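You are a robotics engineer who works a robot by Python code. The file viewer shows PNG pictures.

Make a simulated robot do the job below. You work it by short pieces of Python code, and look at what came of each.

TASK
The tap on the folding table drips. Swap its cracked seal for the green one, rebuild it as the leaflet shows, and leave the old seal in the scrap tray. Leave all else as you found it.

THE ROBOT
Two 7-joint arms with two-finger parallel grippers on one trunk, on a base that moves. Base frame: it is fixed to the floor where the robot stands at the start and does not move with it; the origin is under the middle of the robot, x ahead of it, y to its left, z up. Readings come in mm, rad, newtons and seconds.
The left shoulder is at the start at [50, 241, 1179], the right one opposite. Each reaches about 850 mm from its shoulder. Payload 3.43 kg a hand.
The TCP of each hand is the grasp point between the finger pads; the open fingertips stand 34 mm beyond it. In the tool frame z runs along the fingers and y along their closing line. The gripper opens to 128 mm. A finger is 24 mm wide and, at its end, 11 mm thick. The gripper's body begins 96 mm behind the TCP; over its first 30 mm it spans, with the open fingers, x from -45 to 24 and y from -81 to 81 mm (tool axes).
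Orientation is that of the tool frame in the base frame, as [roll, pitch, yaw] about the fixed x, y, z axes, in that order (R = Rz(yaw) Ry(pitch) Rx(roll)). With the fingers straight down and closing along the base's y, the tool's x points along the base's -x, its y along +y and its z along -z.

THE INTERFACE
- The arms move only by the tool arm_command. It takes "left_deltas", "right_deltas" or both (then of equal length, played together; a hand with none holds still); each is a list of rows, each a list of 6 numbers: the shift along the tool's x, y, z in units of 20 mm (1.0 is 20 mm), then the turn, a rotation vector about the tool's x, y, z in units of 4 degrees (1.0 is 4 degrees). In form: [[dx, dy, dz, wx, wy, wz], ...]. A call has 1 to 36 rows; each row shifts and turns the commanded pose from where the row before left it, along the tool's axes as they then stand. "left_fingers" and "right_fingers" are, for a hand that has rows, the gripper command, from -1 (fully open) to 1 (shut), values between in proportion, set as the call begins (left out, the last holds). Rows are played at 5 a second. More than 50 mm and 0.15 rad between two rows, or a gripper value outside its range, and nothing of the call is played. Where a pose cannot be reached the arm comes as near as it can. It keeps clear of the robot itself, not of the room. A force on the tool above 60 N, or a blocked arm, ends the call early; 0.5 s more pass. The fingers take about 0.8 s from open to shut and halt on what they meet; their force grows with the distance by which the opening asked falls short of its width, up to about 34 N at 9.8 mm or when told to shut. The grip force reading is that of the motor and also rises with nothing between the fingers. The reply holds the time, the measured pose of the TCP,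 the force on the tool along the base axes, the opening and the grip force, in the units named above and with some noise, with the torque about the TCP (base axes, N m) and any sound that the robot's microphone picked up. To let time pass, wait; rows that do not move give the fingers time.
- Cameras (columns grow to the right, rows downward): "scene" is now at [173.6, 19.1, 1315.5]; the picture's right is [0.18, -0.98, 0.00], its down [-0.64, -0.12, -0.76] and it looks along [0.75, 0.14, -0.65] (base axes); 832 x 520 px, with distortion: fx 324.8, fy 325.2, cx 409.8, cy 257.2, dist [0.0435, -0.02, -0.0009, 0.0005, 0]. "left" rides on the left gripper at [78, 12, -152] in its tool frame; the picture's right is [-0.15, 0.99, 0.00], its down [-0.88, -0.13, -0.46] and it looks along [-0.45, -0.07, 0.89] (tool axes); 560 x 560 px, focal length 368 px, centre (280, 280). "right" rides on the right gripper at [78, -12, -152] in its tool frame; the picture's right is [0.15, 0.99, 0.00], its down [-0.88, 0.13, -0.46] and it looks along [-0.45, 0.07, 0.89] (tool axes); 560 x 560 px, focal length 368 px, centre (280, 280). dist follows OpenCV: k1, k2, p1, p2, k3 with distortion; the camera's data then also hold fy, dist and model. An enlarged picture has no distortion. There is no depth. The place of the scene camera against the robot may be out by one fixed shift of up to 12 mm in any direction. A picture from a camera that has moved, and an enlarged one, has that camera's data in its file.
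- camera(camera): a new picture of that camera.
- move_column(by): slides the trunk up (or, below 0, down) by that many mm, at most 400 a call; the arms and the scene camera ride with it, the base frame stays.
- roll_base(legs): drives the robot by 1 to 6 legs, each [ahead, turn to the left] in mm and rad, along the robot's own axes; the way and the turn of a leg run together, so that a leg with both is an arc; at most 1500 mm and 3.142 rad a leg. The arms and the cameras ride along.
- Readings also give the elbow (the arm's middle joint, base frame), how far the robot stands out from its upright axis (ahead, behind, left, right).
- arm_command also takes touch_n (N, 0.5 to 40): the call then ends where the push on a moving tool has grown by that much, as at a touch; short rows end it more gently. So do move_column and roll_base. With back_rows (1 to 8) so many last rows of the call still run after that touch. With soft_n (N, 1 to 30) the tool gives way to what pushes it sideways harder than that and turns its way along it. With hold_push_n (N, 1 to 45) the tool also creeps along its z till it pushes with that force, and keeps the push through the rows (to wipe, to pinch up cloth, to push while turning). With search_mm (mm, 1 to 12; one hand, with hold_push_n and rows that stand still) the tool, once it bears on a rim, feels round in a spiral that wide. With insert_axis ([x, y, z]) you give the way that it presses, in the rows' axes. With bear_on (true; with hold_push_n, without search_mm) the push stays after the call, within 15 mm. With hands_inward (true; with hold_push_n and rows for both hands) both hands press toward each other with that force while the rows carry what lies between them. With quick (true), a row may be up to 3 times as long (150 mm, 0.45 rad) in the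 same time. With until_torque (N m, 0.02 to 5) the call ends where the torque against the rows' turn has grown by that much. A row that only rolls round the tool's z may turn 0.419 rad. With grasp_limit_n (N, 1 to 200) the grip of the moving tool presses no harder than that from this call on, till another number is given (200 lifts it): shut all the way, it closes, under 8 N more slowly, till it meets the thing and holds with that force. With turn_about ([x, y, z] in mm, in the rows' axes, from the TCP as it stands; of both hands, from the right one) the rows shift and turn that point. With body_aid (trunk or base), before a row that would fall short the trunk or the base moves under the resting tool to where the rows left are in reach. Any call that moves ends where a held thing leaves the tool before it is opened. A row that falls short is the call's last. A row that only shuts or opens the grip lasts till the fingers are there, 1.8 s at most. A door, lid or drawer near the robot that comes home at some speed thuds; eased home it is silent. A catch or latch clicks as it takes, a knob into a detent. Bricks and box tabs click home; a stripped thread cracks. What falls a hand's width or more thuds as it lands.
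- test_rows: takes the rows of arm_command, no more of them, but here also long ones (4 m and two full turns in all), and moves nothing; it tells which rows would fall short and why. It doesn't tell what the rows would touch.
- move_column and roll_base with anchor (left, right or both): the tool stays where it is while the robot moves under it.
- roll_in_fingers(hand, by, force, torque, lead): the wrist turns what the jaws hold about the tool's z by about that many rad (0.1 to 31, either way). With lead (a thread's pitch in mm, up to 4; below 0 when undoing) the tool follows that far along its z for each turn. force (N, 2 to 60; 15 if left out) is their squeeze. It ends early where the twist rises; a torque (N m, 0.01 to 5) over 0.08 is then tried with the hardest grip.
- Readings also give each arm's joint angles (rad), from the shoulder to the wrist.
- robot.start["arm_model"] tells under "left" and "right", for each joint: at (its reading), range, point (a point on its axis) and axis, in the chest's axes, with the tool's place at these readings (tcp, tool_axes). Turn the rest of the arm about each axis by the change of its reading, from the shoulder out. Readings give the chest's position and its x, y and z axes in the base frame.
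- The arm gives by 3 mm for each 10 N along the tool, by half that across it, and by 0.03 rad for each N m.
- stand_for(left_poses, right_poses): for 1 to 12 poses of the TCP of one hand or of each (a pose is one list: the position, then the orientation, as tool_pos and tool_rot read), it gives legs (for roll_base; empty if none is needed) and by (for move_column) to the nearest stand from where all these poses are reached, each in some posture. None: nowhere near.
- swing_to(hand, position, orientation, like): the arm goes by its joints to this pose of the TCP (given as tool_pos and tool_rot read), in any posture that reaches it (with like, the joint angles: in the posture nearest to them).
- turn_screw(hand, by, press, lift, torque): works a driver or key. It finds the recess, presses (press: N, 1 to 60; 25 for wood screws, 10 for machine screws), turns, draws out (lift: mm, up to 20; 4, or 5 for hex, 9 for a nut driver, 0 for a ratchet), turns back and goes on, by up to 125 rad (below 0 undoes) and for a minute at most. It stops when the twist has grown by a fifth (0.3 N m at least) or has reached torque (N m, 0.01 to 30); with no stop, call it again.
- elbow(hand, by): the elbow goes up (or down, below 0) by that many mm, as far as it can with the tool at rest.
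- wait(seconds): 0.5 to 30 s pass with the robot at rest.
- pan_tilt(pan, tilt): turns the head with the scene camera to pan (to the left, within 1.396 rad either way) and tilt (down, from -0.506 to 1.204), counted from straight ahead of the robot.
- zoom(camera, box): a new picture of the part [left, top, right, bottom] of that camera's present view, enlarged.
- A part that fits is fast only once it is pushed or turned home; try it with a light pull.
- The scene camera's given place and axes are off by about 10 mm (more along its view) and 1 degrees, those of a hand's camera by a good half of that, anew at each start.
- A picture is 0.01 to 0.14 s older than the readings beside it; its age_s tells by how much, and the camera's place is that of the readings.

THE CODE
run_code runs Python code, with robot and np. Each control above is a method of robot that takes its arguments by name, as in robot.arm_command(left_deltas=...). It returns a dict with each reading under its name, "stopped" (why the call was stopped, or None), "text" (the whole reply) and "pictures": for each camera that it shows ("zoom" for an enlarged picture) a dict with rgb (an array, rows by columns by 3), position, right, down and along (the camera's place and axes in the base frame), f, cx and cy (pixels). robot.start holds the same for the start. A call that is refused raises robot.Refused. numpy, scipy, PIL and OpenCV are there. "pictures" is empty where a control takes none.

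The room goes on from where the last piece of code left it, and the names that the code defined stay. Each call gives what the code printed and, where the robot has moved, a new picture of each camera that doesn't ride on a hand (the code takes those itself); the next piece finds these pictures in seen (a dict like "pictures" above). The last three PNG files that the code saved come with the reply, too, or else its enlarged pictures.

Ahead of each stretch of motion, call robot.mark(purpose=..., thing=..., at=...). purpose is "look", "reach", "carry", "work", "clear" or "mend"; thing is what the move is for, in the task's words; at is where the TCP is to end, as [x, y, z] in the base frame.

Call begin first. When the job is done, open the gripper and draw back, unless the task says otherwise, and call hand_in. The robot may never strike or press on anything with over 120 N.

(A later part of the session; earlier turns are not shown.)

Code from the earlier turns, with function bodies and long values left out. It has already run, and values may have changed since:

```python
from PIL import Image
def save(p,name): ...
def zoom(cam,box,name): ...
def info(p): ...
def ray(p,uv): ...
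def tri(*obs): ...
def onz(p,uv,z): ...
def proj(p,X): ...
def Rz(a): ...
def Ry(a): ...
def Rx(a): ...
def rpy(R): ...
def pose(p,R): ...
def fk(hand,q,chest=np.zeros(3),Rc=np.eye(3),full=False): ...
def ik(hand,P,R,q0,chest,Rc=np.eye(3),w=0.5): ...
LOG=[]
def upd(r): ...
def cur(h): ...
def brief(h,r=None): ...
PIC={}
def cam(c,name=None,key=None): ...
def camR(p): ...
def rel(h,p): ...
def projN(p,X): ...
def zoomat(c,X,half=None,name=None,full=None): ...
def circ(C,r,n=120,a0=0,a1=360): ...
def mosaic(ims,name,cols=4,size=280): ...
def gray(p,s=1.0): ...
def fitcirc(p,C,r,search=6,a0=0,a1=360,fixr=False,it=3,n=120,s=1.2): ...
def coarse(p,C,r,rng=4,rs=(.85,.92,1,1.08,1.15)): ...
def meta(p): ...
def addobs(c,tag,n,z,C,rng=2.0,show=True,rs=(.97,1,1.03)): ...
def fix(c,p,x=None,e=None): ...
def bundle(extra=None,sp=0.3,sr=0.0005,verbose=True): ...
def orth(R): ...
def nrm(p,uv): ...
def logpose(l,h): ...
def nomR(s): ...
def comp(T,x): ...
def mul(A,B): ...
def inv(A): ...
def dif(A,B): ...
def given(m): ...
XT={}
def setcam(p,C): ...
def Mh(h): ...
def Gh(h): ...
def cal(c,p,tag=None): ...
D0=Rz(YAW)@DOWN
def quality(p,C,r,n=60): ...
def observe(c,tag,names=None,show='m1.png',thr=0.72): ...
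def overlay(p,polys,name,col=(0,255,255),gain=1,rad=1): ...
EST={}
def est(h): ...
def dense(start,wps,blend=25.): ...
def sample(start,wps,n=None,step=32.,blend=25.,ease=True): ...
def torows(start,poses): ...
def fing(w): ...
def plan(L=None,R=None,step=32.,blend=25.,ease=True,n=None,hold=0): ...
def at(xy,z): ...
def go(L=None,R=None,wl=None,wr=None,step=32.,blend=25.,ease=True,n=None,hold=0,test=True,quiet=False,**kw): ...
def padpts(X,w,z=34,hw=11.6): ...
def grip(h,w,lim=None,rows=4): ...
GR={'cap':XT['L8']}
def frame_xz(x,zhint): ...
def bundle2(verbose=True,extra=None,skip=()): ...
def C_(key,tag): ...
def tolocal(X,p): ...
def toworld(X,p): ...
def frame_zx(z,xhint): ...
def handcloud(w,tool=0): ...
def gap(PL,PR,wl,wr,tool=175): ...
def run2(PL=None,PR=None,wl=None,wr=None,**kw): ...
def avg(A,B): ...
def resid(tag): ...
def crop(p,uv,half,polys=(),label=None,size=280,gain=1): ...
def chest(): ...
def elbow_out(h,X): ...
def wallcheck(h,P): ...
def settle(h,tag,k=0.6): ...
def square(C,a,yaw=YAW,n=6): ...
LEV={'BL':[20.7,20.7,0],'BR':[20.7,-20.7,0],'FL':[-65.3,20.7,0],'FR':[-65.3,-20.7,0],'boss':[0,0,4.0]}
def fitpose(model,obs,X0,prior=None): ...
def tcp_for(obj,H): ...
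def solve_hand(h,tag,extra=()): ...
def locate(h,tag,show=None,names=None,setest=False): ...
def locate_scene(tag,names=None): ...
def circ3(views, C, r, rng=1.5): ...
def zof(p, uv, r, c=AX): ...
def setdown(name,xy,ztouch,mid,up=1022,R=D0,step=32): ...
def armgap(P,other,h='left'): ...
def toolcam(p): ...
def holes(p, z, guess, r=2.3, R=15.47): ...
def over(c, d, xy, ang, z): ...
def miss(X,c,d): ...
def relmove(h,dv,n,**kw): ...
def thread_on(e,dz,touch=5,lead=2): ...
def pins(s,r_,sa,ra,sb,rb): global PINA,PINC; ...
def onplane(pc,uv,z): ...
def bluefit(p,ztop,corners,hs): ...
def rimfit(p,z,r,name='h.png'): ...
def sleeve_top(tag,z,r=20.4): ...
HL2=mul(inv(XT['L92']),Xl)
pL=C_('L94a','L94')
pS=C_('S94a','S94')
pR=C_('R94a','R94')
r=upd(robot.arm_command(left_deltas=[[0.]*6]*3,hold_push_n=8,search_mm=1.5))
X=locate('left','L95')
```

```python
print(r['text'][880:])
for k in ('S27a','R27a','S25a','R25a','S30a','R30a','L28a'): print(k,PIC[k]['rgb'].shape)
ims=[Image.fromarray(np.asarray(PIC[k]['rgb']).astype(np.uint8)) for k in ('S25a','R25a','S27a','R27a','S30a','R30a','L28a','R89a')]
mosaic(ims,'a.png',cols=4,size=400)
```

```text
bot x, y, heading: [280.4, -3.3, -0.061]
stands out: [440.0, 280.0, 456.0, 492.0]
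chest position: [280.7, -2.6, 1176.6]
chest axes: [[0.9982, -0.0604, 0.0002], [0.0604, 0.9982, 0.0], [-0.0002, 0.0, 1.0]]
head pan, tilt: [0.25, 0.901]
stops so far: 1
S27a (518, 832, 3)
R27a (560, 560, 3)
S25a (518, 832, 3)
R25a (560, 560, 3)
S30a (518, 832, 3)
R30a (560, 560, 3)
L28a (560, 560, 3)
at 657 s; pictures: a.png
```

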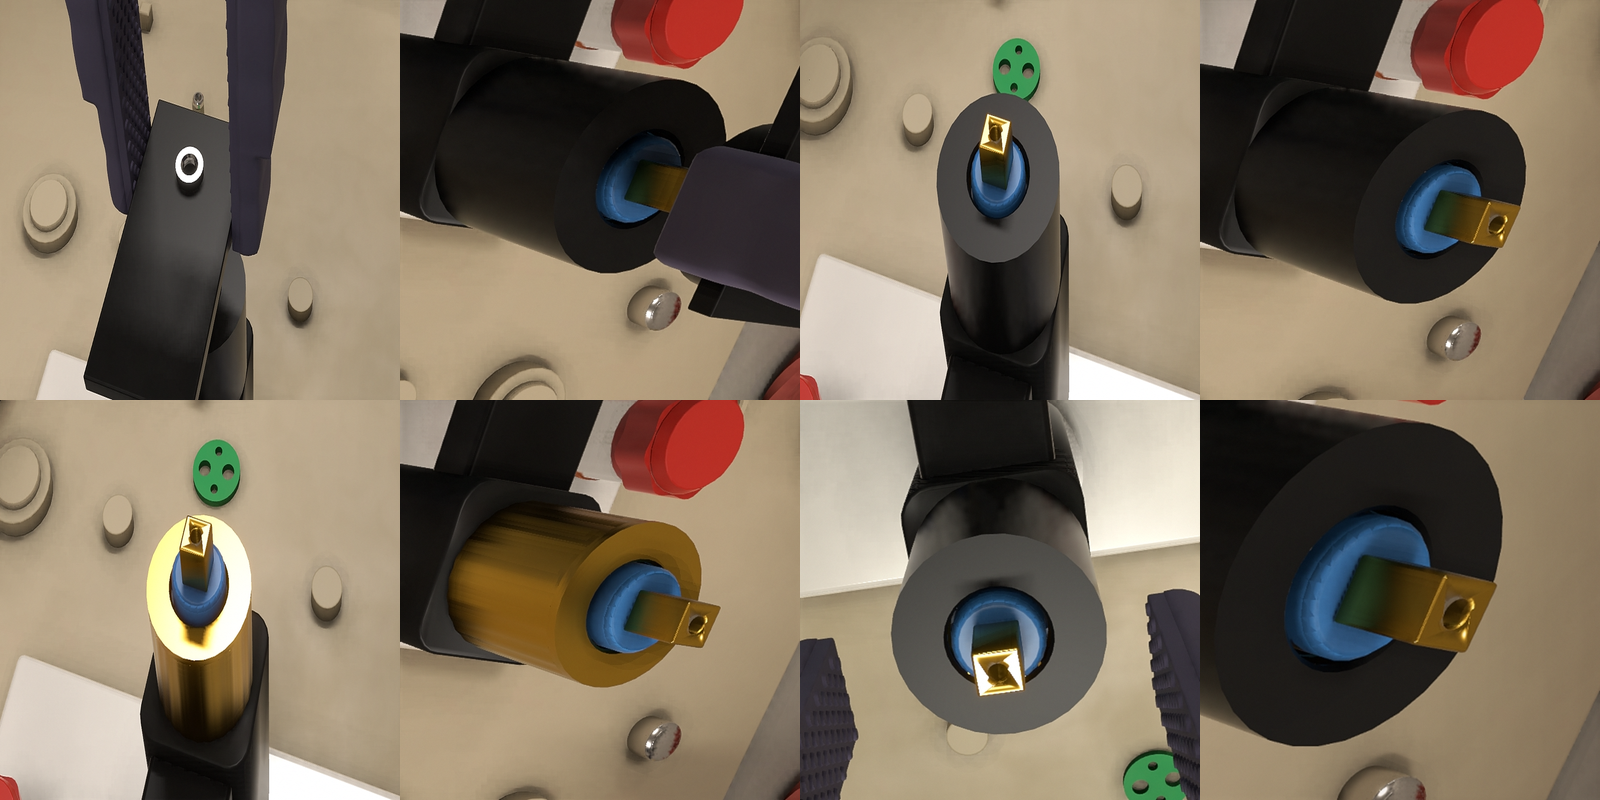

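```python
for i,l in enumerate(LOG):
    if abs(l.get('left_gripper_width',0)-41)<1: print(i,l['clock'],l['left_tool_pos'],l['left_tool_rot'],l['left_contact_force'],l['left_ft_torque'],l.get('heard'),(l['stopped'] or '')[:30])
def sq(c,yaw,a,z):
    P=[np.r_[c,z]+Rz(yaw)@np.array([sx*a,sy*a,0]) for sx,sy in((1,1),(-1,1),(-1,-1),(1,-1),(1,1))]
    return np.vstack([np.linspace(P[i],P[i+1],12) for i in range(4)])
ims=[]
for k in('S89','R89'):
    p=C_(k+'a',k); uv=projN(p,[618.45,76.4,1006.1])[0]
    ims.append(crop(p,uv,80,[projN(p,sq([618.45,76.4],-5.4,4.8,1006.1))],k,size=640))
mosaic(ims,'a.png',cols=2,size=640)
```

```text
36 217.8 [616.3, 74.7, 1035.9] [3.14, 0.058, 3.073] [0.3, 1.3, 0.0] [0.06, -0.01, 0.0] None 
37 220.7 [618.4, 74.3, 1064.8] [3.14, 0.002, 3.082] [0.0, -0.3, 0.0] [-0.01, -0.02, 0.02] None 
38 224.8 [890.6, 201.1, 858.2] [3.14, 0.002, 3.082] [0.1, 0.3, -1.2] [-0.03, 0.01, 0.01] None 
39 227.2 [890.6, 200.5, 837.1] [3.14, 0.0, 3.082] [-0.4, -1.0, -0.1] [0.0, 0.07, 0.01] None stopped in row 10 (left hand):
50 249.8 [619.0, 76.6, 989.6] [-3.14, 0.002, 3.085] [0.1, -1.5, 0.3] [-0.09, -0.03, 0.01] None 
51 251.4 [617.1, 77.4, 996.1] [3.141, 0.004, 3.085] [0.8, -1.6, -8.8] [-0.05, -0.14, 0.0] None 
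52 253.6 [619.9, 76.4, 990.0] [3.14, 0.003, 3.084] [-1.9, 1.2, 16.4] [0.08, 0.08, -0.02] None 
53 254.7 [617.3, 77.8, 989.0] [-3.14, 0.006, 3.085] [0.0, -0.7, -5.8] [-0.08, -0.12, -0.01] None 
54 256.8 [618.7, 75.5, 988.9] [3.14, -0.004, -2.501] [-1.1, -0.4, -6.1] [0.0, -0.03, 0.0] None 
56 372.0 [618.9, 77.5, 999.6] [-3.141, 0.004, -2.431] [0.2, -0.9, -0.4] [0.03, 0.03, -0.01] None it has come off its thread and
57 376.9 [847.1, 45.2, 851.3] [-3.142, -0.002, 3.08] [0.2, -0.2, -1.4] [0.01, -0.03, -0.02] None 
58 378.9 [848.7, 44.9, 841.4] [-3.142, 0.0, 3.08] [0.1, -0.1, -0.4] [-0.02, -0.02, -0.02] None stopped in row 7 (left hand): 
117 493.7 [848.7, 45.5, 842.2] [-3.14, 0.0, 3.084] [0.1, -0.1, 0.6] [0.03, 0.01, 0.02] None 
118 498.1 [620.0, 76.6, 1033.1] [-3.14, 0.0, 3.084] [0.0, 0.3, -1.4] [0.04, 0.02, -0.01] None 
119 502.6 [618.8, 75.0, 994.2] [-3.14, 0.0, 3.084] [-0.5, 0.2, 0.9] [0.03, 0.0, -0.04] None stopped in row 20 (left hand):
131 631.1 [889.4, 199.0, 837.6] [3.14, 0.0, 3.084] [0.1, 0.5, 0.4] [-0.01, 0.0, 0.05] None 
132 632.2 [889.8, 200.1, 845.5] [3.14, 0.002, 3.084] [1.7, -0.2, -1.5] [0.0, -0.11, 0.02] None 
133 636.5 [617.2, 77.0, 1055.9] [3.14, -0.001, 3.045] [-0.2, 0.5, -1.1] [0.01, 0.0, 0.01] None 
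134 638.5 [618.3, 75.6, 1050.8] [3.14, -0.001, 3.045] [0.0, 0.1, 0.4] [-0.03, -0.04, -0.01] None stopped in row 8 (left hand): 
135 639.9 [617.8, 76.1, 1050.7] [3.14, -0.001, 3.045] [0.5, 0.0, 1.1] [0.0, -0.03, 0.0] None stopped in row 4 (left hand): 
136 656.9 [617.4, 75.9, 1050.6] [-3.14, -0.001, 3.061] [1.2, 1.1, 6.9] [0.04, -0.01, -0.01] None
at 657 s; pictures: a.png
```

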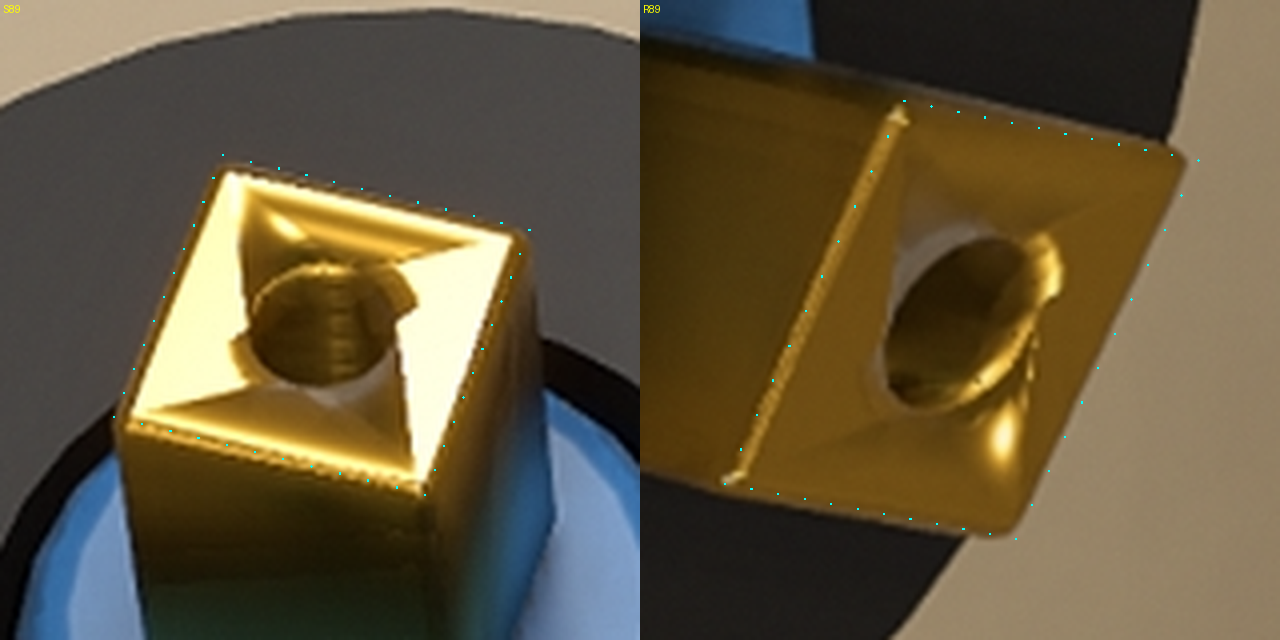

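```python
robot.mark(purpose='carry',thing='lever',at=[618.1,76.5,1035.3])
X=XT['L95']; EST['left']=X
r=run2(PL=[(X[0]+[0.1,0.3,2.0],X[1]),(X[0]+[0.3,0.8,2.8],X[1])])
X=locate('left','L96'); print('plate top',toworld(X,HL2[0]),np.degrees(rpy(X[1]@HL2[1])))
locate_scene('S96')
PIC['L96a']=robot.zoom(camera='left',box=[225,225,320,320])['pictures']['zoom']
PIC['S96a']=zoomat('scene',[618,76,1020],half=45,name='b.png',full=C_('S96','S96'))
c=circ3([C_('L96a','L96'),C_('S96a','S96')],toworld(X,HL2[0])+[0,0,4],5.9)
```

```text
left P [ 616.    76.8 1050.9] rpy [-3.14   0.005  3.053] F [0.9, -0.4, 2.4] T [-0.05, -0.04, 0.0] w 41.0 g 33.9 stop None t 657.6
L96 TCP [ 616.67   76.25 1051.19] sd [0.16 0.19 0.08] n 8 emax 1.0 | vs aim [-1.29 -0.24 -2.77] [-1.  -4.8 -8.4] | vs reading [ 0.67 -0.55  0.29]
plate top [ 617.16290008   76.07510789 1029.05787672] [-0.34058221 -0.50789796 -5.68637076]
circle [ 617.52   76.01 1033.08] r [5.88, 5.8] res [0.1, 0.1]
at 658 s; pictures: scene, b.png
```

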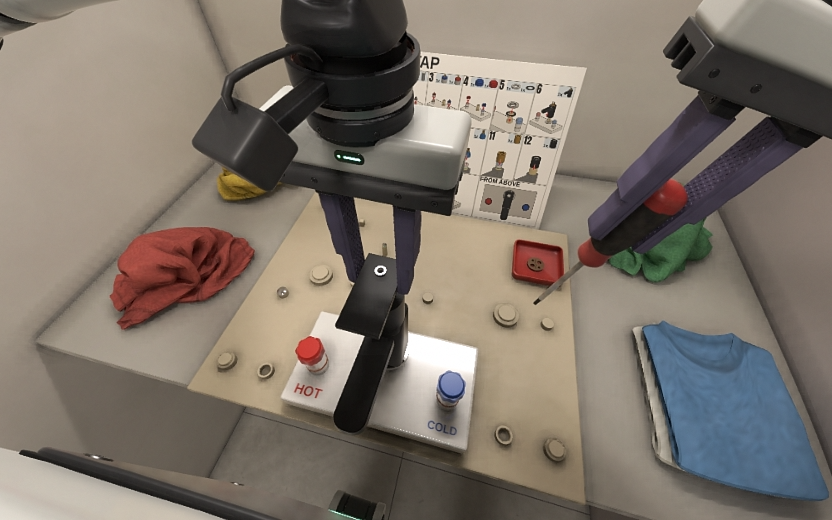

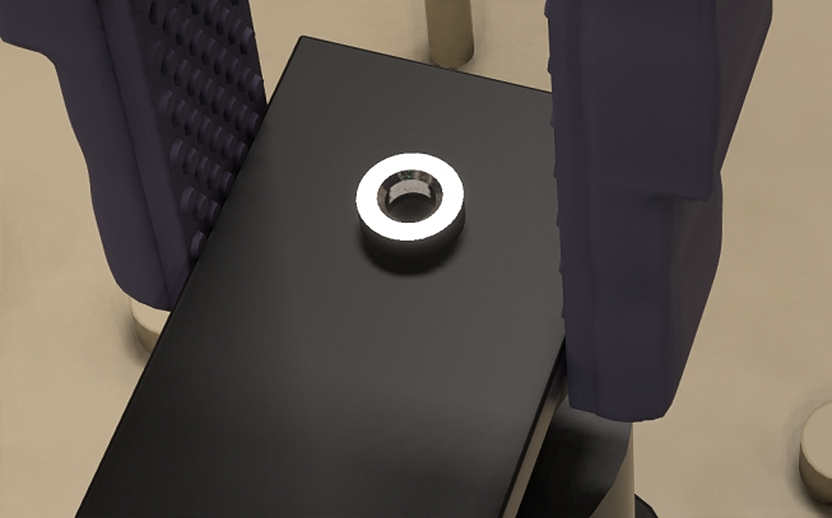

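```python
X=XT['L96']; EST['left']=X
r=run2(PL=[(X[0]+np.array([1.1,0.55,0])*(i+1)/4,X[1]) for i in range(4)])
X=locate('left','L97'); print('plate top',toworld(X,HL2[0]),np.degrees(rpy(X[1]@HL2[1])))
locate_scene('S97')
PIC['L97a']=robot.zoom(camera='left',box=[225,225,320,320])['pictures']['zoom']
PIC['S97a']=zoomat('scene',[618,76,1020],half=45,name='b.png',full=C_('S97','S97'))
c=circ3([C_('L97a','L97'),C_('S97a','S97')],toworld(X,HL2[0])+[0,0,4],5.9)
```

```text
left P [ 619.2   77.  1052.2] rpy [-3.141e+00  1.000e-03  3.052e+00] F [0.3, -0.2, 0.3] T [0.0, 0.01, 0.01] w 41.0 g 34.2 stop None t 658.5
L97 TCP [ 618.42   77.09 1051.26] sd [0.13 0.14 0.08] n 9 emax 1.3 | vs aim [0.65 0.29 0.08] [0.1 4.  0.1] | vs reading [-0.78  0.09 -0.94]
plate top [ 618.82497152   76.92044272 1029.13268655] [-0.35835065 -0.27825513 -5.68195218]
circle [ 618.92   76.99 1033.1 ] r [5.85, 5.8] res [0.1, 0.1]
at 659 s; pictures: scene, b.png
```

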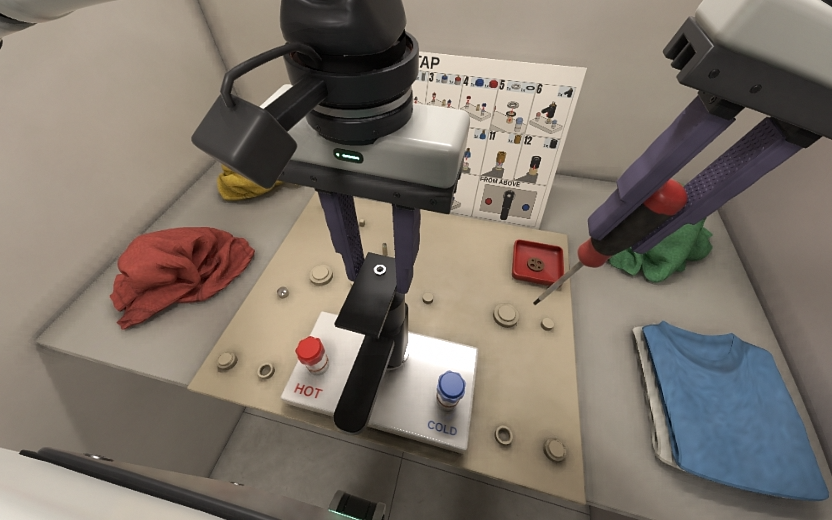

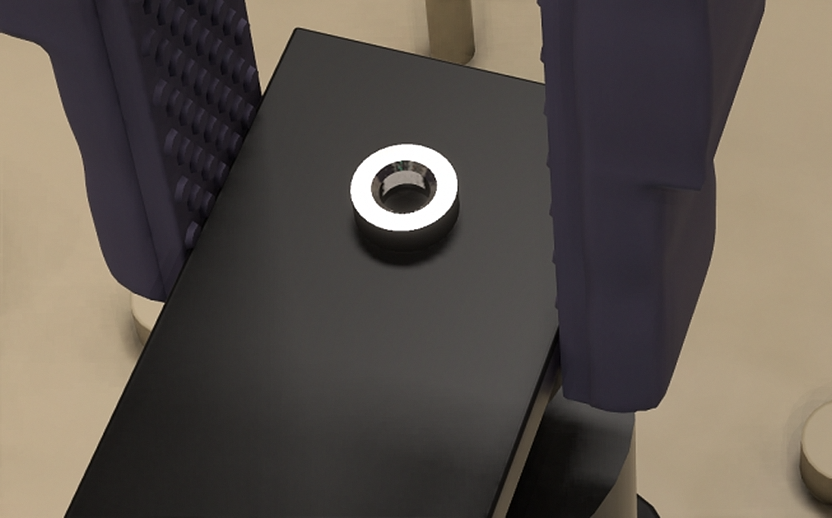

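```python
save(PIC['S26p'],'a.png')
locate('right','R97')
PIC['R97a']=zoomat('right',[618,76,1008],half=46,full=C_('R97','R97'))
pR=C_('R97a','R97')
Xl=mul(XT['L97'],HL2); hb=toworld(Xl,[0,0,-23]); print(hb)
corn=[toworld(Xl,LEV[k]) for k in('BL','BR','FR','FL','BL')]
edges=np.vstack([np.linspace(corn[i],corn[i+1],30) for i in range(4)])
overlay(pR,[circ(hb,18.5,90),edges,sq([618.45,76.35],-5.4,4.8,1006.1)],'b.png',gain=3)
z=zoomat('left',[890.8,200.6,797],half=30,name='c.png',full=C_('L97','L97')); PIC['L97p']=z
```

```text
drop hot 2.9
R97 TCP [ 668.25 -141.91 1104.22] sd [0.25 0.18 0.17] n 7 emax 0.7 | vs aim [ 0.25 -1.91 -2.78] [4.1 2.4 2.2] | vs reading [-0.55 -0.21  0.12]
[ 618.9218768    76.76624062 1006.13340762]
at 659 s; pictures: a.png, b.png, c.png
```

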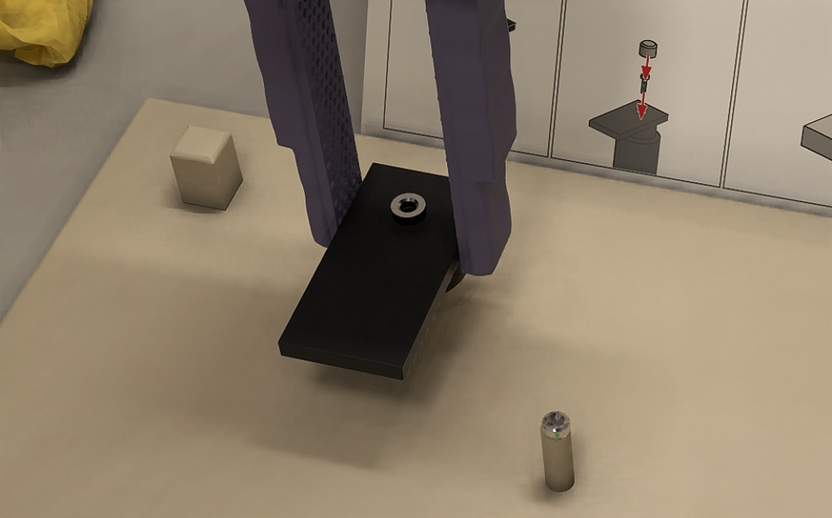

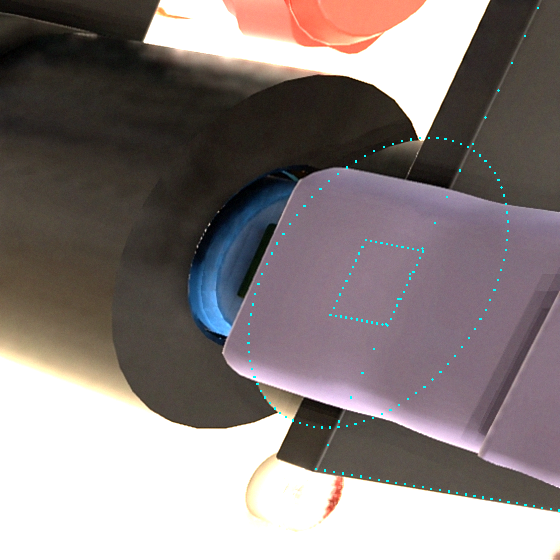

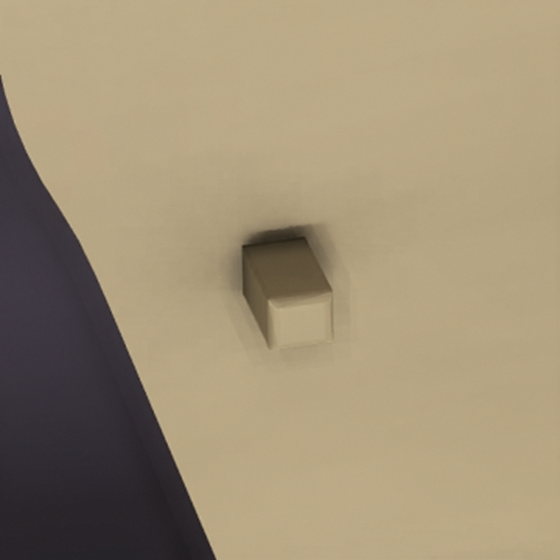

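```python
robot.mark(purpose='work',thing='lever',at=[618.1,76.5,1035.3])
X=XT['L97']; EST['left']=X
P=[(X[0]+np.array([-1.0,-0.9,0])*(i+1)/14,X[1]) for i in range(14)]
r=run2(PL=P,hold_push_n=3); EST.pop('left',None)
X=locate('left','L98'); print('plate top',toworld(X,HL2[0]),'hub',toworld(mul(X,HL2),[0,0,-23]),np.degrees(rpy(X[1]@HL2[1]))); save(PIC['L98'],'a.png')
```

```text
left P [ 617.4   76.7 1050.3] rpy [-3.141e+00  3.000e-03  3.052e+00] F [-0.2, 1.1, 2.2] T [0.02, -0.06, -0.01] w 41.0 g 33.6 stop None t 661.5
L98 TCP [ 617.78   76.27 1051.12] sd [0.16 0.18 0.08] n 8 emax 0.6 | vs aim [ 0.38 -0.43  0.82] [-0.5 -0.2  0.7] | vs reading [ 0.38 -0.43  0.82]
plate top [ 618.2263358    76.12130652 1028.98600722] hub [ 618.37030997   75.98397748 1005.98686784] [-0.3049395  -0.39075437 -5.67829404]
at 662 s; pictures: scene, a.png
```

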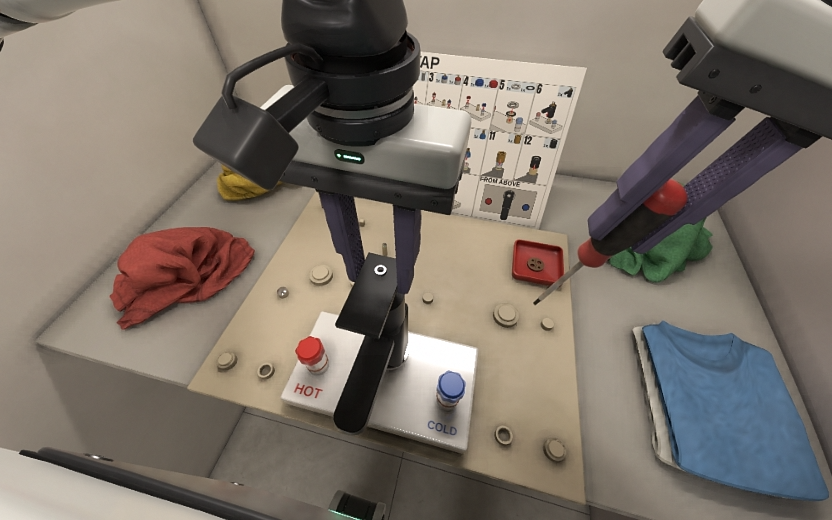

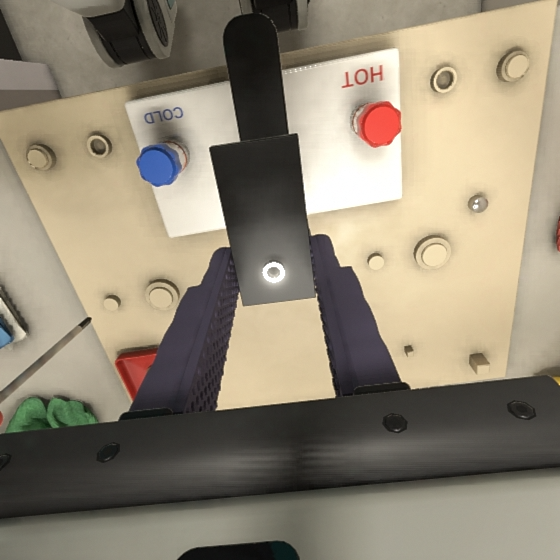

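```python
def ftmean(h,n=16):
    F=[];T=[]
    for i in range(n):
        r=robot.wait(seconds=0.5); F.append(r[h+'_mean force']); T.append(r[h+'_ft_torque'])
    upd(r); F=np.array(F);T=np.array(T); print('F',F.mean(0).round(2),F.std(0).round(2),'T',T.mean(0).round(4),T.std(0).round(3)); return F.mean(0),T.mean(0)
F1,T1=ftmean('left',10)
for i in (133,): print(LOG[i]['left_contact_force'],LOG[i]['left_ft_torque'])
fr=[(l['left_contact_force'],l['left_ft_torque']) for l in LOG if l['stopped'] is None and abs(l['left_contact_force'][2])<0.7 and l['left_gripper_force']<2]
print(len(fr),np.mean([f[0] for f in fr],0),np.mean([f[1] for f in fr],0),np.std([f[1] for f in fr],0))
pp=C_('L97p','L97'); a=onz(pp,(243,246),792.3); b=onz(pp,(306,238),792.3); c=onz(pp,(243,293),792.3); print(a,b,c,np.linalg.norm(a-b),np.linalg.norm(a-c))
```

```text
F [ 0.42 -0.02  2.57] [0.25 0.27 0.26] T [ 0.008 -0.048 -0.007] [0.015 0.017 0.022]
[-0.2, 0.5, -1.1] [0.01, 0.0, 0.01]
47 [ 0.08085106  0.00851064 -0.08297872] [ 0.0006383   0.00382979 -0.0012766 ] [0.0189517  0.01816628 0.01696267]
[886.6 195.8 792.3] [887.3 205.1 792.3] [895.5 195.1 792.3] 9.32630687893121 8.927485648266236
at 667 s; pictures: scene
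```

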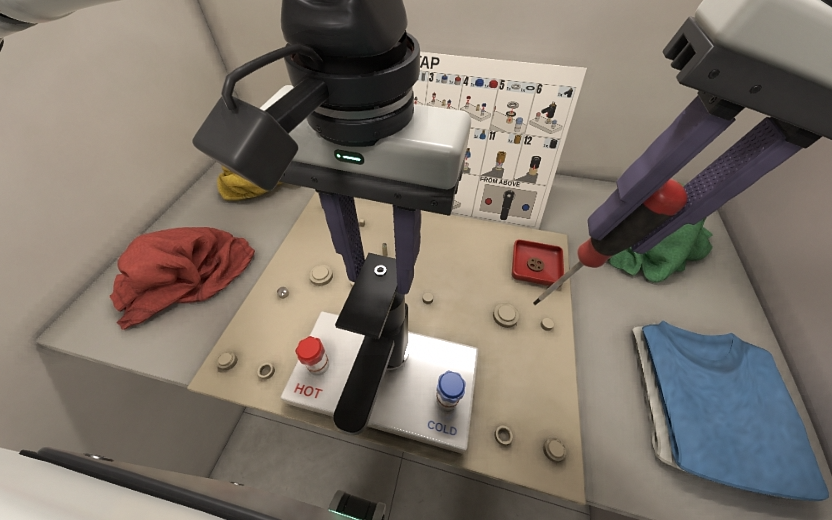

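```python
X=XT['L98']; EST['left']=X
P=[(X[0]+np.array([1.2,0.35,0])*(i+1)/12,X[1]) for i in range(12)]
r=run2(PL=P,hold_push_n=4); EST.pop('left',None)
X=locate('left','L99'); print('plate top',toworld(X,HL2[0]),'hub',toworld(mul(X,HL2),[0,0,-23]),np.degrees(rpy(X[1]@HL2[1]))); save(PIC['L99'],'a.png')
```

```text
left P [ 617.6   76.6 1050.2] rpy [-3.141e+00  3.000e-03  3.052e+00] F [-0.6, 0.0, 3.8] T [0.02, -0.04, 0.05] w 41.0 g 33.8 stop None t 669.2
L99 TCP [ 617.78   76.24 1051.07] sd [0.13 0.14 0.08] n 9 emax 0.5 | vs aim [ 0.18 -0.36  0.87] [-0.7 -0.5  0.8] | vs reading [ 0.18 -0.36  0.87]
plate top [ 618.23012262   76.07589723 1028.94165006] hub [ 618.37944413   75.93261516 1005.9425811 ] [-0.31842459 -0.4054422  -5.67180198]
at 669 s; pictures: scene, a.png
```

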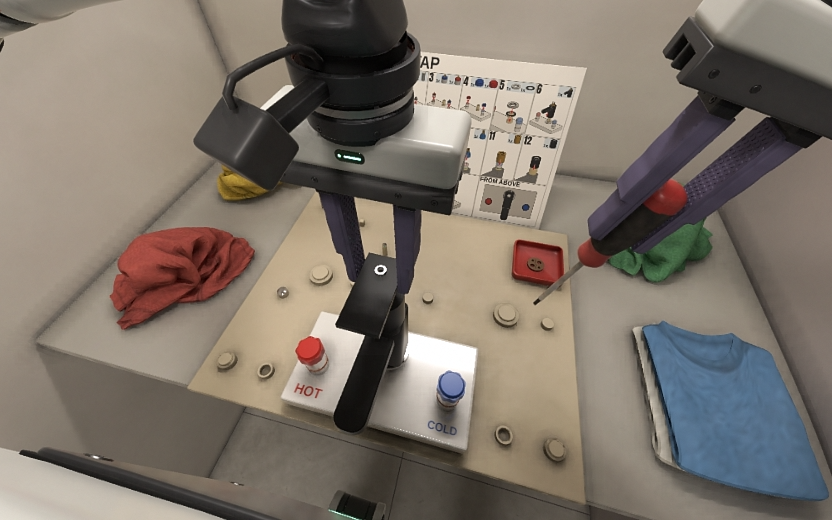

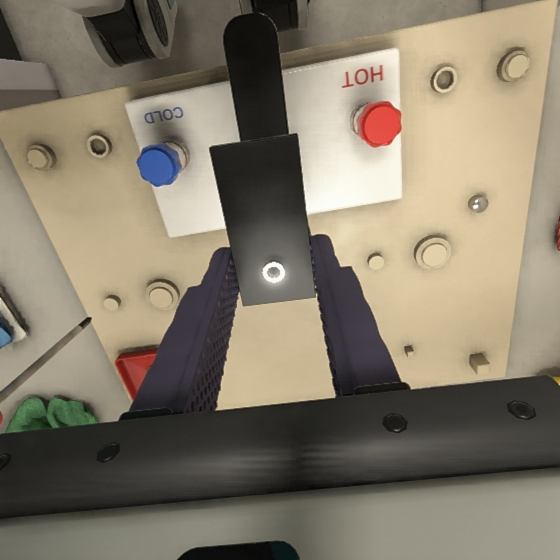

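```python
X=XT['L99']; EST['left']=X
P=[(X[0]+np.array([1.3,0.45,0])*(i+1)/10,X[1]) for i in range(10)]
r=run2(PL=P,hold_push_n=4); EST.pop('left',None)
X=locate('left','L100'); print('plate top',toworld(X,HL2[0]),'hub',toworld(mul(X,HL2),[0,0,-23]),np.degrees(rpy(X[1]@HL2[1]))); save(PIC['L100'],'a.png')
```

```text
left P [ 619.1   76.9 1049.3] rpy [-3.137e+00  1.000e-03  3.051e+00] F [-1.4, -0.7, 0.1] T [0.0, 0.04, 0.01] w 41.0 g 34.0 stop None t 671.4
L100 TCP [ 619.23   76.57 1049.45] sd [0.11 0.12 0.07] n 10 emax 1.2 | vs aim [ 0.13 -0.33  0.15] [ 2.9 -0.2  0.6] | vs reading [ 0.13 -0.33  0.15]
plate top [ 619.62759252   76.40321783 1027.31534371] hub [ 619.71638005   76.25578402 1004.31598763] [-0.34329072 -0.25684187 -5.74535779]
at 672 s; pictures: scene, a.png
```

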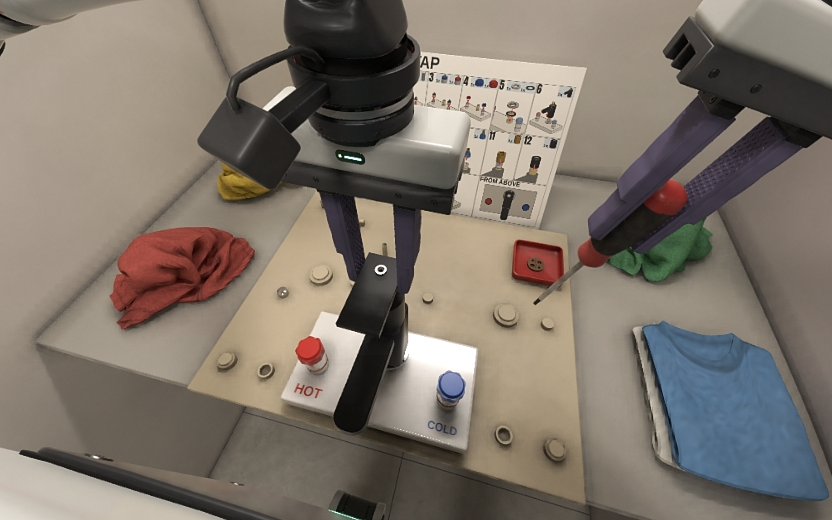

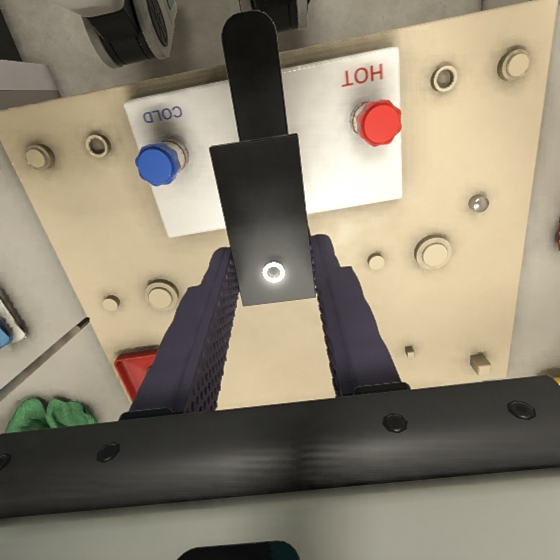

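```python
EST['left']=XT['L100']
r=thread_on(np.array([0.4,0.1]),-17,touch=8)
X=locate('left','L101'); print('plate top',toworld(X,HL2[0]),'hub',toworld(mul(X,HL2),[0,0,-23]),np.degrees(rpy(X[1]@HL2[1]))); save(PIC['L101'],'a.png')
```

```text
left P [ 618.8   76.8 1035.4] rpy [-3.139e+00  1.000e-03  3.053e+00] F [-0.4, 1.1, 0.8] T [0.05, -0.01, -0.05] w 41.0 g 34.1 stop stopped in row 9 (left hand): the force on the tool changed by as much as was asked; the commanded pose now lies on the row's line, as far along as the tool got t 674.1
L101 TCP [ 618.58   76.72 1035.23] sd [0.1  0.11 0.07] n 10 emax 0.9 | vs aim [-0.22 -0.08 -0.17] [ 1.2 -1.5 -0.3] | vs reading [-0.22 -0.08 -0.17]
plate top [ 619.00709123   76.55905658 1013.09754147] hub [619.13004084  76.41832807 990.09830064] [-0.31852799 -0.33949271 -5.68179527]
at 674 s; pictures: scene, a.png
```

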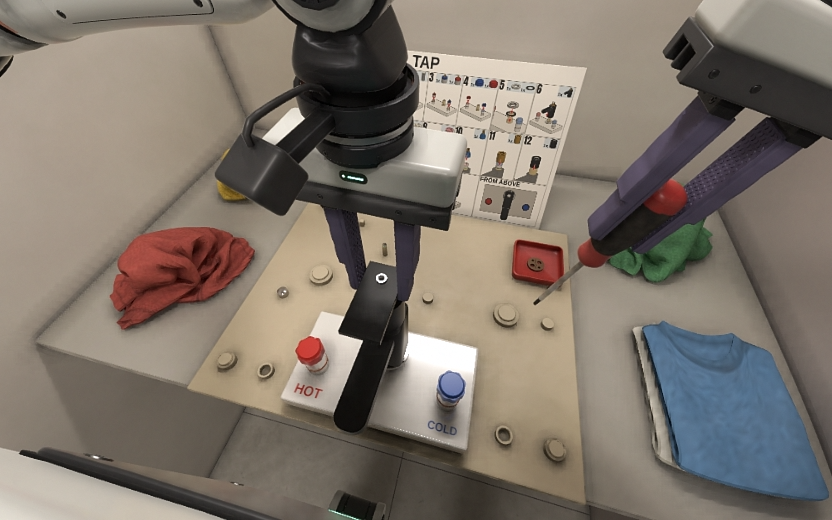

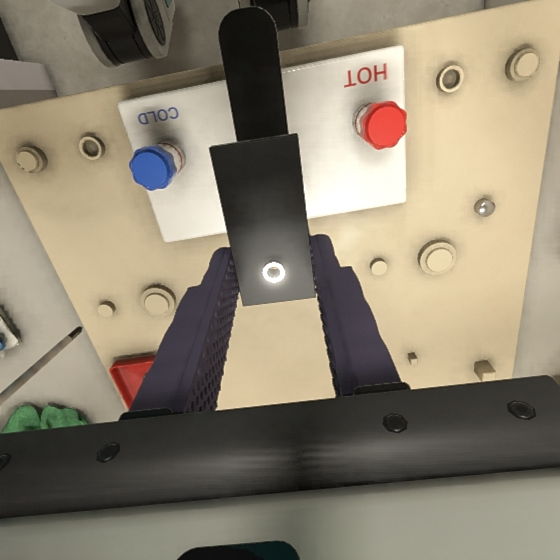

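```python
GR['lever_on']=XT['L101']
robot.mark(purpose='clear',thing='lever',at=[619,77,1075])
EST['left']=XT['L101']
grip('left',58,rows=1)
E_=est('left')
go(L=[(E_[0]+[0,0,24],E_[1])],n=3,quiet=True)
TUBE=np.array([822.5,134.0])
robot.mark(purpose='reach',thing='screw',at=[822.5,134,852.3])
go(L=[(E_[0]+[0,0,36],E_[1]),(np.array([740,110,1060.]),D0),(at(TUBE,940),D0),(at(TUBE,868),D0)],blend=[8,60,30],wl=26)
X=settle('left','L102')
locate_scene('S102'); locate('right','R102')
PIC['L102a']=zoomat('left',[822.5,134,821],half=46,name='a.png',full=C_('L102','L102'))
PIC['S102a']=zoomat('scene',[610,76,1015],half=45,name='b.png',full=C_('S102','S102'))
PIC['R102a']=zoomat('right',[610,76,1012],half=55,name='c.png',full=C_('R102','R102'))
PIC['S102s']=zoomat('scene',[822.5,134,821],half=35,full=C_('S102','S102'))
PIC['R102s']=zoomat('right',[822.5,134,821],half=35,full=C_('R102','R102'))
```

```text
left P [ 618.8   76.7 1035.3] rpy [-3.141e+00  1.000e-03  3.053e+00] F [-0.4, 0.7, -0.1] T [-0.01, 0.01, 0.0] w 58.1 g 0.1 stop None t 674.6
left P [823.4 132.1 867.2] rpy [-3.14e+00 -2.00e-03  3.08e+00] F [-0.4, 0.2, 0.2] T [0.01, 0.01, 0.01] w 26.2 g 0.1 stop None t 679.0
L102 TCP [823.95 132.02 869.04] sd [0.08 0.11 0.15] n 3 emax 0.9 | vs aim [ 1.45 -1.98  1.04] [-1.3  1.7 -3.6] | vs reading [ 0.55 -0.08  1.84]
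R102 TCP [ 668.35 -141.92 1104.24] sd [0.25 0.18 0.17] n 7 emax 0.8 | vs aim [ 0.35 -1.92 -2.76] [4.1 2.4 2.1] | vs reading [-0.55 -0.22  0.14]
at 679 s; pictures: scene, a.png, b.png, c.png
```

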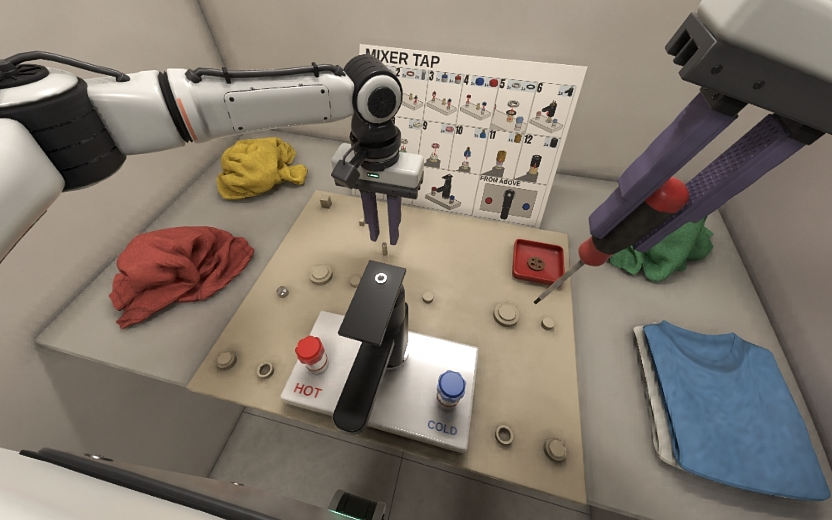

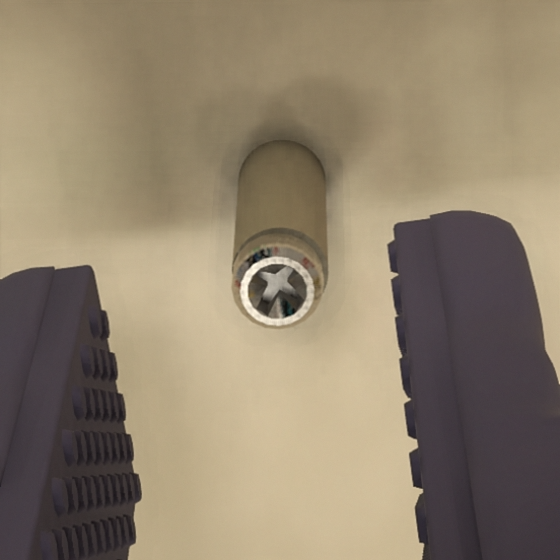

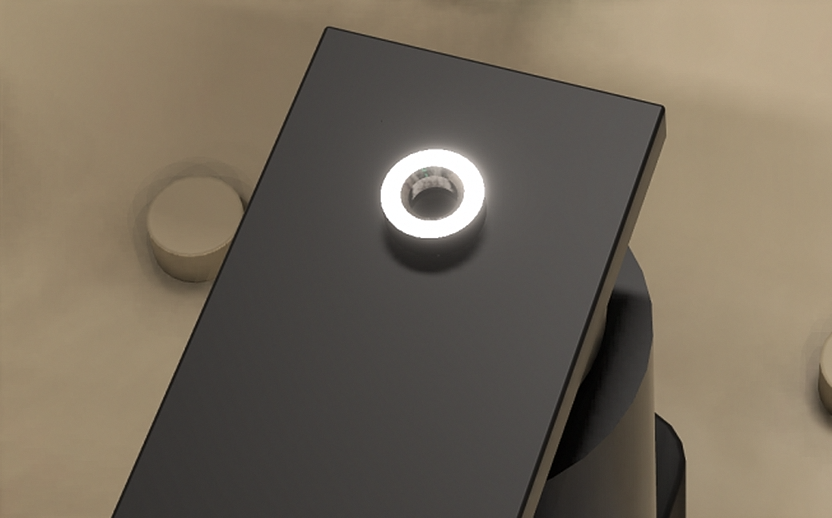

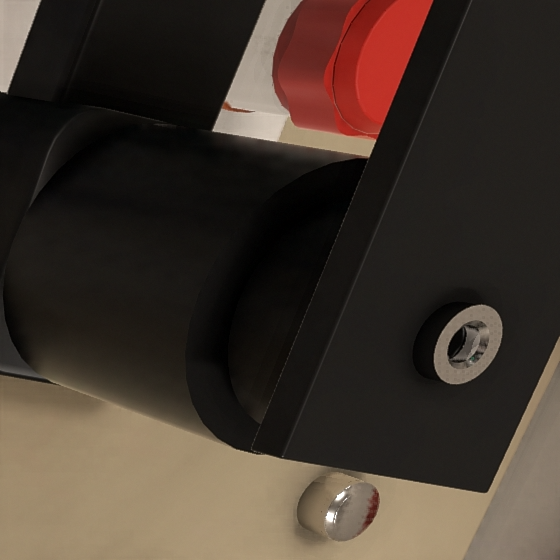

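```python
pS=C_('S102a','S102'); pR=C_('R102a','R102'); pL=C_('L102a','L102')
print(tri((pS,(433,194)),(pR,(468,345))))
BOSS=circ3([pS,pR],tri((pS,(433,194)),(pR,(468,345)))[0],5.85)
pSf=C_('S102','S102')
Xl=fitpose(LEV,[(pS,'BL',(327,27)),(pS,'BR',(664,107)),(pS,'boss',(433,194)),(pR,'boss',(468,345)),(pR,'BR',(286,459)),(pR,'BL',(488,492)),(pSf,'FL',(339.5,333)),(pSf,'FR',(379.5,344))],(np.array([618,76,1013.]),Rz(-5.7)))
print('at stem top',toworld(Xl,[0,0,-7]),'hub',toworld(Xl,[0,0,-23]))
print('head',onz(pL,(277.5,289),821.8), 'tube base',fitcirc(pL,np.array([822.5,134,792.3]),4.3,a0=110,a1=250,search=5))
mosaic([Image.fromarray(np.asarray(PIC[k]['rgb']).astype(np.uint8)) for k in('S102s','R102s')],'a.png',cols=2,size=560)
```

```text
(array([ 617.9,   76.7, 1017.1]), [0.1, 0.1])
circle [ 617.92   76.68 1017.11] r [5.91, 5.81] res [0.0, 0.0]
pose [ 618.04   76.6  1013.09] [-0.54 -3.57 -5.44] rms 1.12
at stem top [ 618.46521336   76.49141971 1006.10863425] hub [619.4428343   76.24746448 990.14039254]
head [822.9 133.5 821.8] tube base (array([822.26460259, 133.95982042, 792.3       ]), np.float64(4.799529128305379), 0.09822175885288693)
at 679 s; pictures: a.png
```

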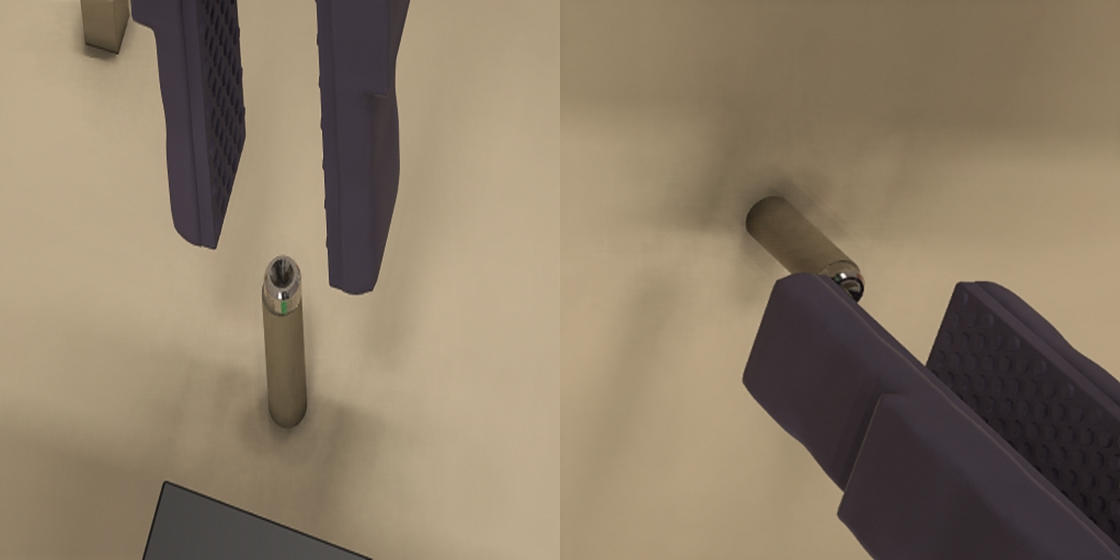

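```python
ps=C_('S102s','S102')
print(tri((pL,(277.5,291)),(ps,(419,252))))
save(PIC['S102s'],'a.png')
H=np.array([822.6,133.7])
ims=[]
for p in (pL,ps):
    uv=projN(p,[*H,820])[0]
    ims.append(crop(p,uv,70,[projN(p,circ([*H,818.5],4.3,40)),projN(p,circ([*H,822.5],3.2,30))],size=560))
mosaic(ims,'b.png',cols=2,size=560)
print(GR['screw'], est('left')[0])
for i,l in enumerate(LOG):
    if 6<l.get('left_gripper_width',0)<9: print(i,l['clock'],l['left_tool_pos'],l['left_gripper_width'],l['left_gripper_force'],l['left_contact_force'],l.get('heard'),(l['stopped'] or '')[:30])
```

```text
(array([822.2, 133.6, 824.2]), [0.1, 0.1])
(array([ 618.84813731,   75.958902  , 1052.92986256]), array([[-0.99809954,  0.06161067,  0.00119807],
       [ 0.06160827,  0.99809851, -0.00194377],
       [-0.00131555, -0.00186627, -0.99999739]])) [823.37016088 132.81157282 868.6238961 ]
29 203.5 [618.5, 77.0, 1053.3] 7.8 34.3 [-0.2, 0.0, -0.1] None 
30 205.5 [618.0, 75.9, 1077.6] 7.7 34.1 [0.3, -0.4, -1.2] None 
31 209.0 [822.0, 133.2, 875.4] 7.7 34.2 [0.4, -0.2, -1.1] None 
32 210.9 [822.8, 134.0, 853.1] 7.7 33.8 [-0.5, -0.4, -0.4] None
at 679 s; pictures: a.png, b.png
```

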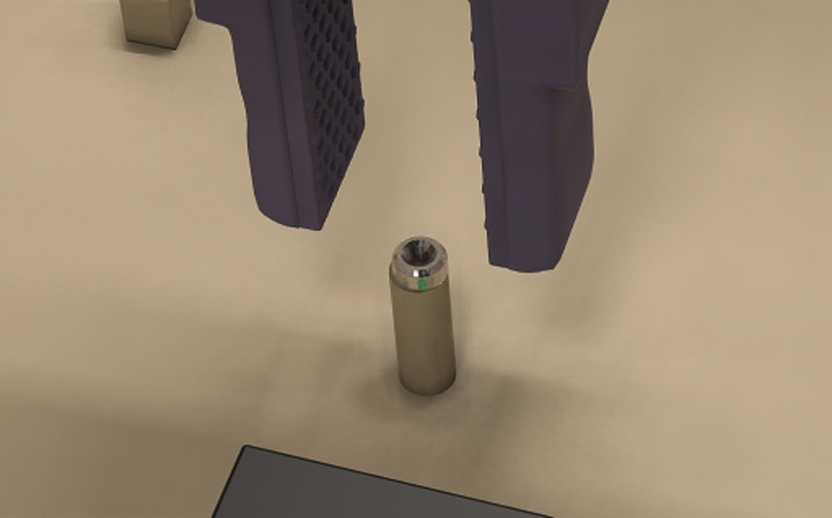

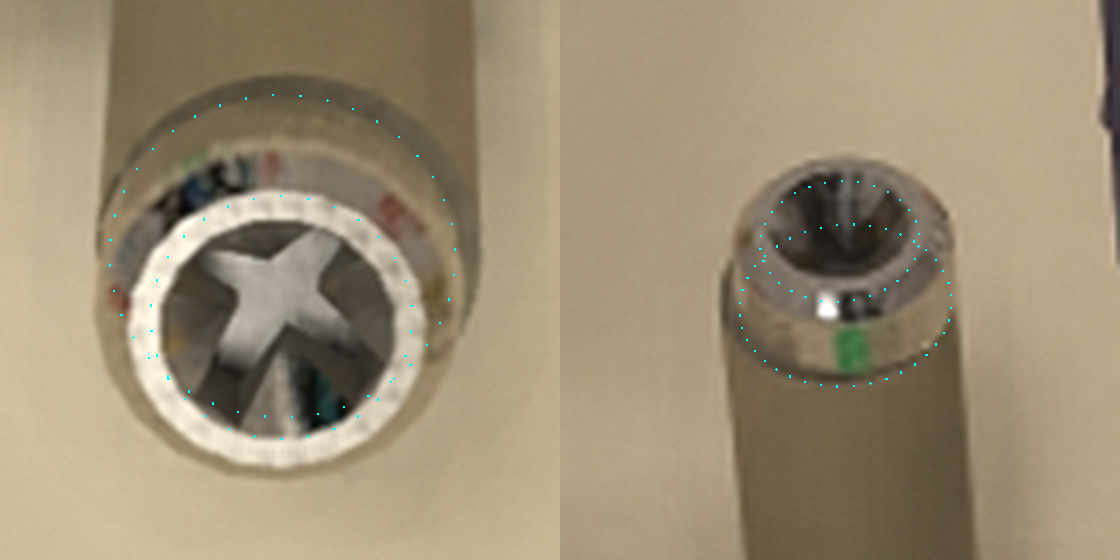

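```python
E_=est('left')
go(L=[(np.array([822.3,133.9,853.6]),E_[1])],n=4,wl=18)
X=locate('left','L103'); 
PIC['L103a']=zoomat('left',[822.5,134,821],half=46,name='a.png',full=C_('L103','L103'))
locate_scene('S103')
PIC['S103s']=zoomat('scene',[822.5,134,821],half=35,name='b.png',full=C_('S103','S103'))
pL=C_('L103a','L103')
print(fitcirc(pL,np.array([822.3,133.6,824]),3.5,search=6))
```

```text
left P [822.4 134.8 854.1] rpy [-3.14e+00 -2.00e-03  3.08e+00] F [-0.2, -0.2, 0.6] T [0.0, 0.01, 0.02] w 18.2 g 0.1 stop None t 680.2
L103 TCP [822.55 134.24 853.11] sd [0.07 0.1  0.14] n 3 emax 0.9 | vs aim [ 0.25  0.34 -0.49] [-2.8  1.6 -2.1] | vs reading [ 0.15 -0.56 -0.99]
(array([822.1781818 , 133.41298954, 824.        ]), np.float64(3.2087617724838773), 0.994850479473862)
at 680 s; pictures: scene, a.png, b.png
```

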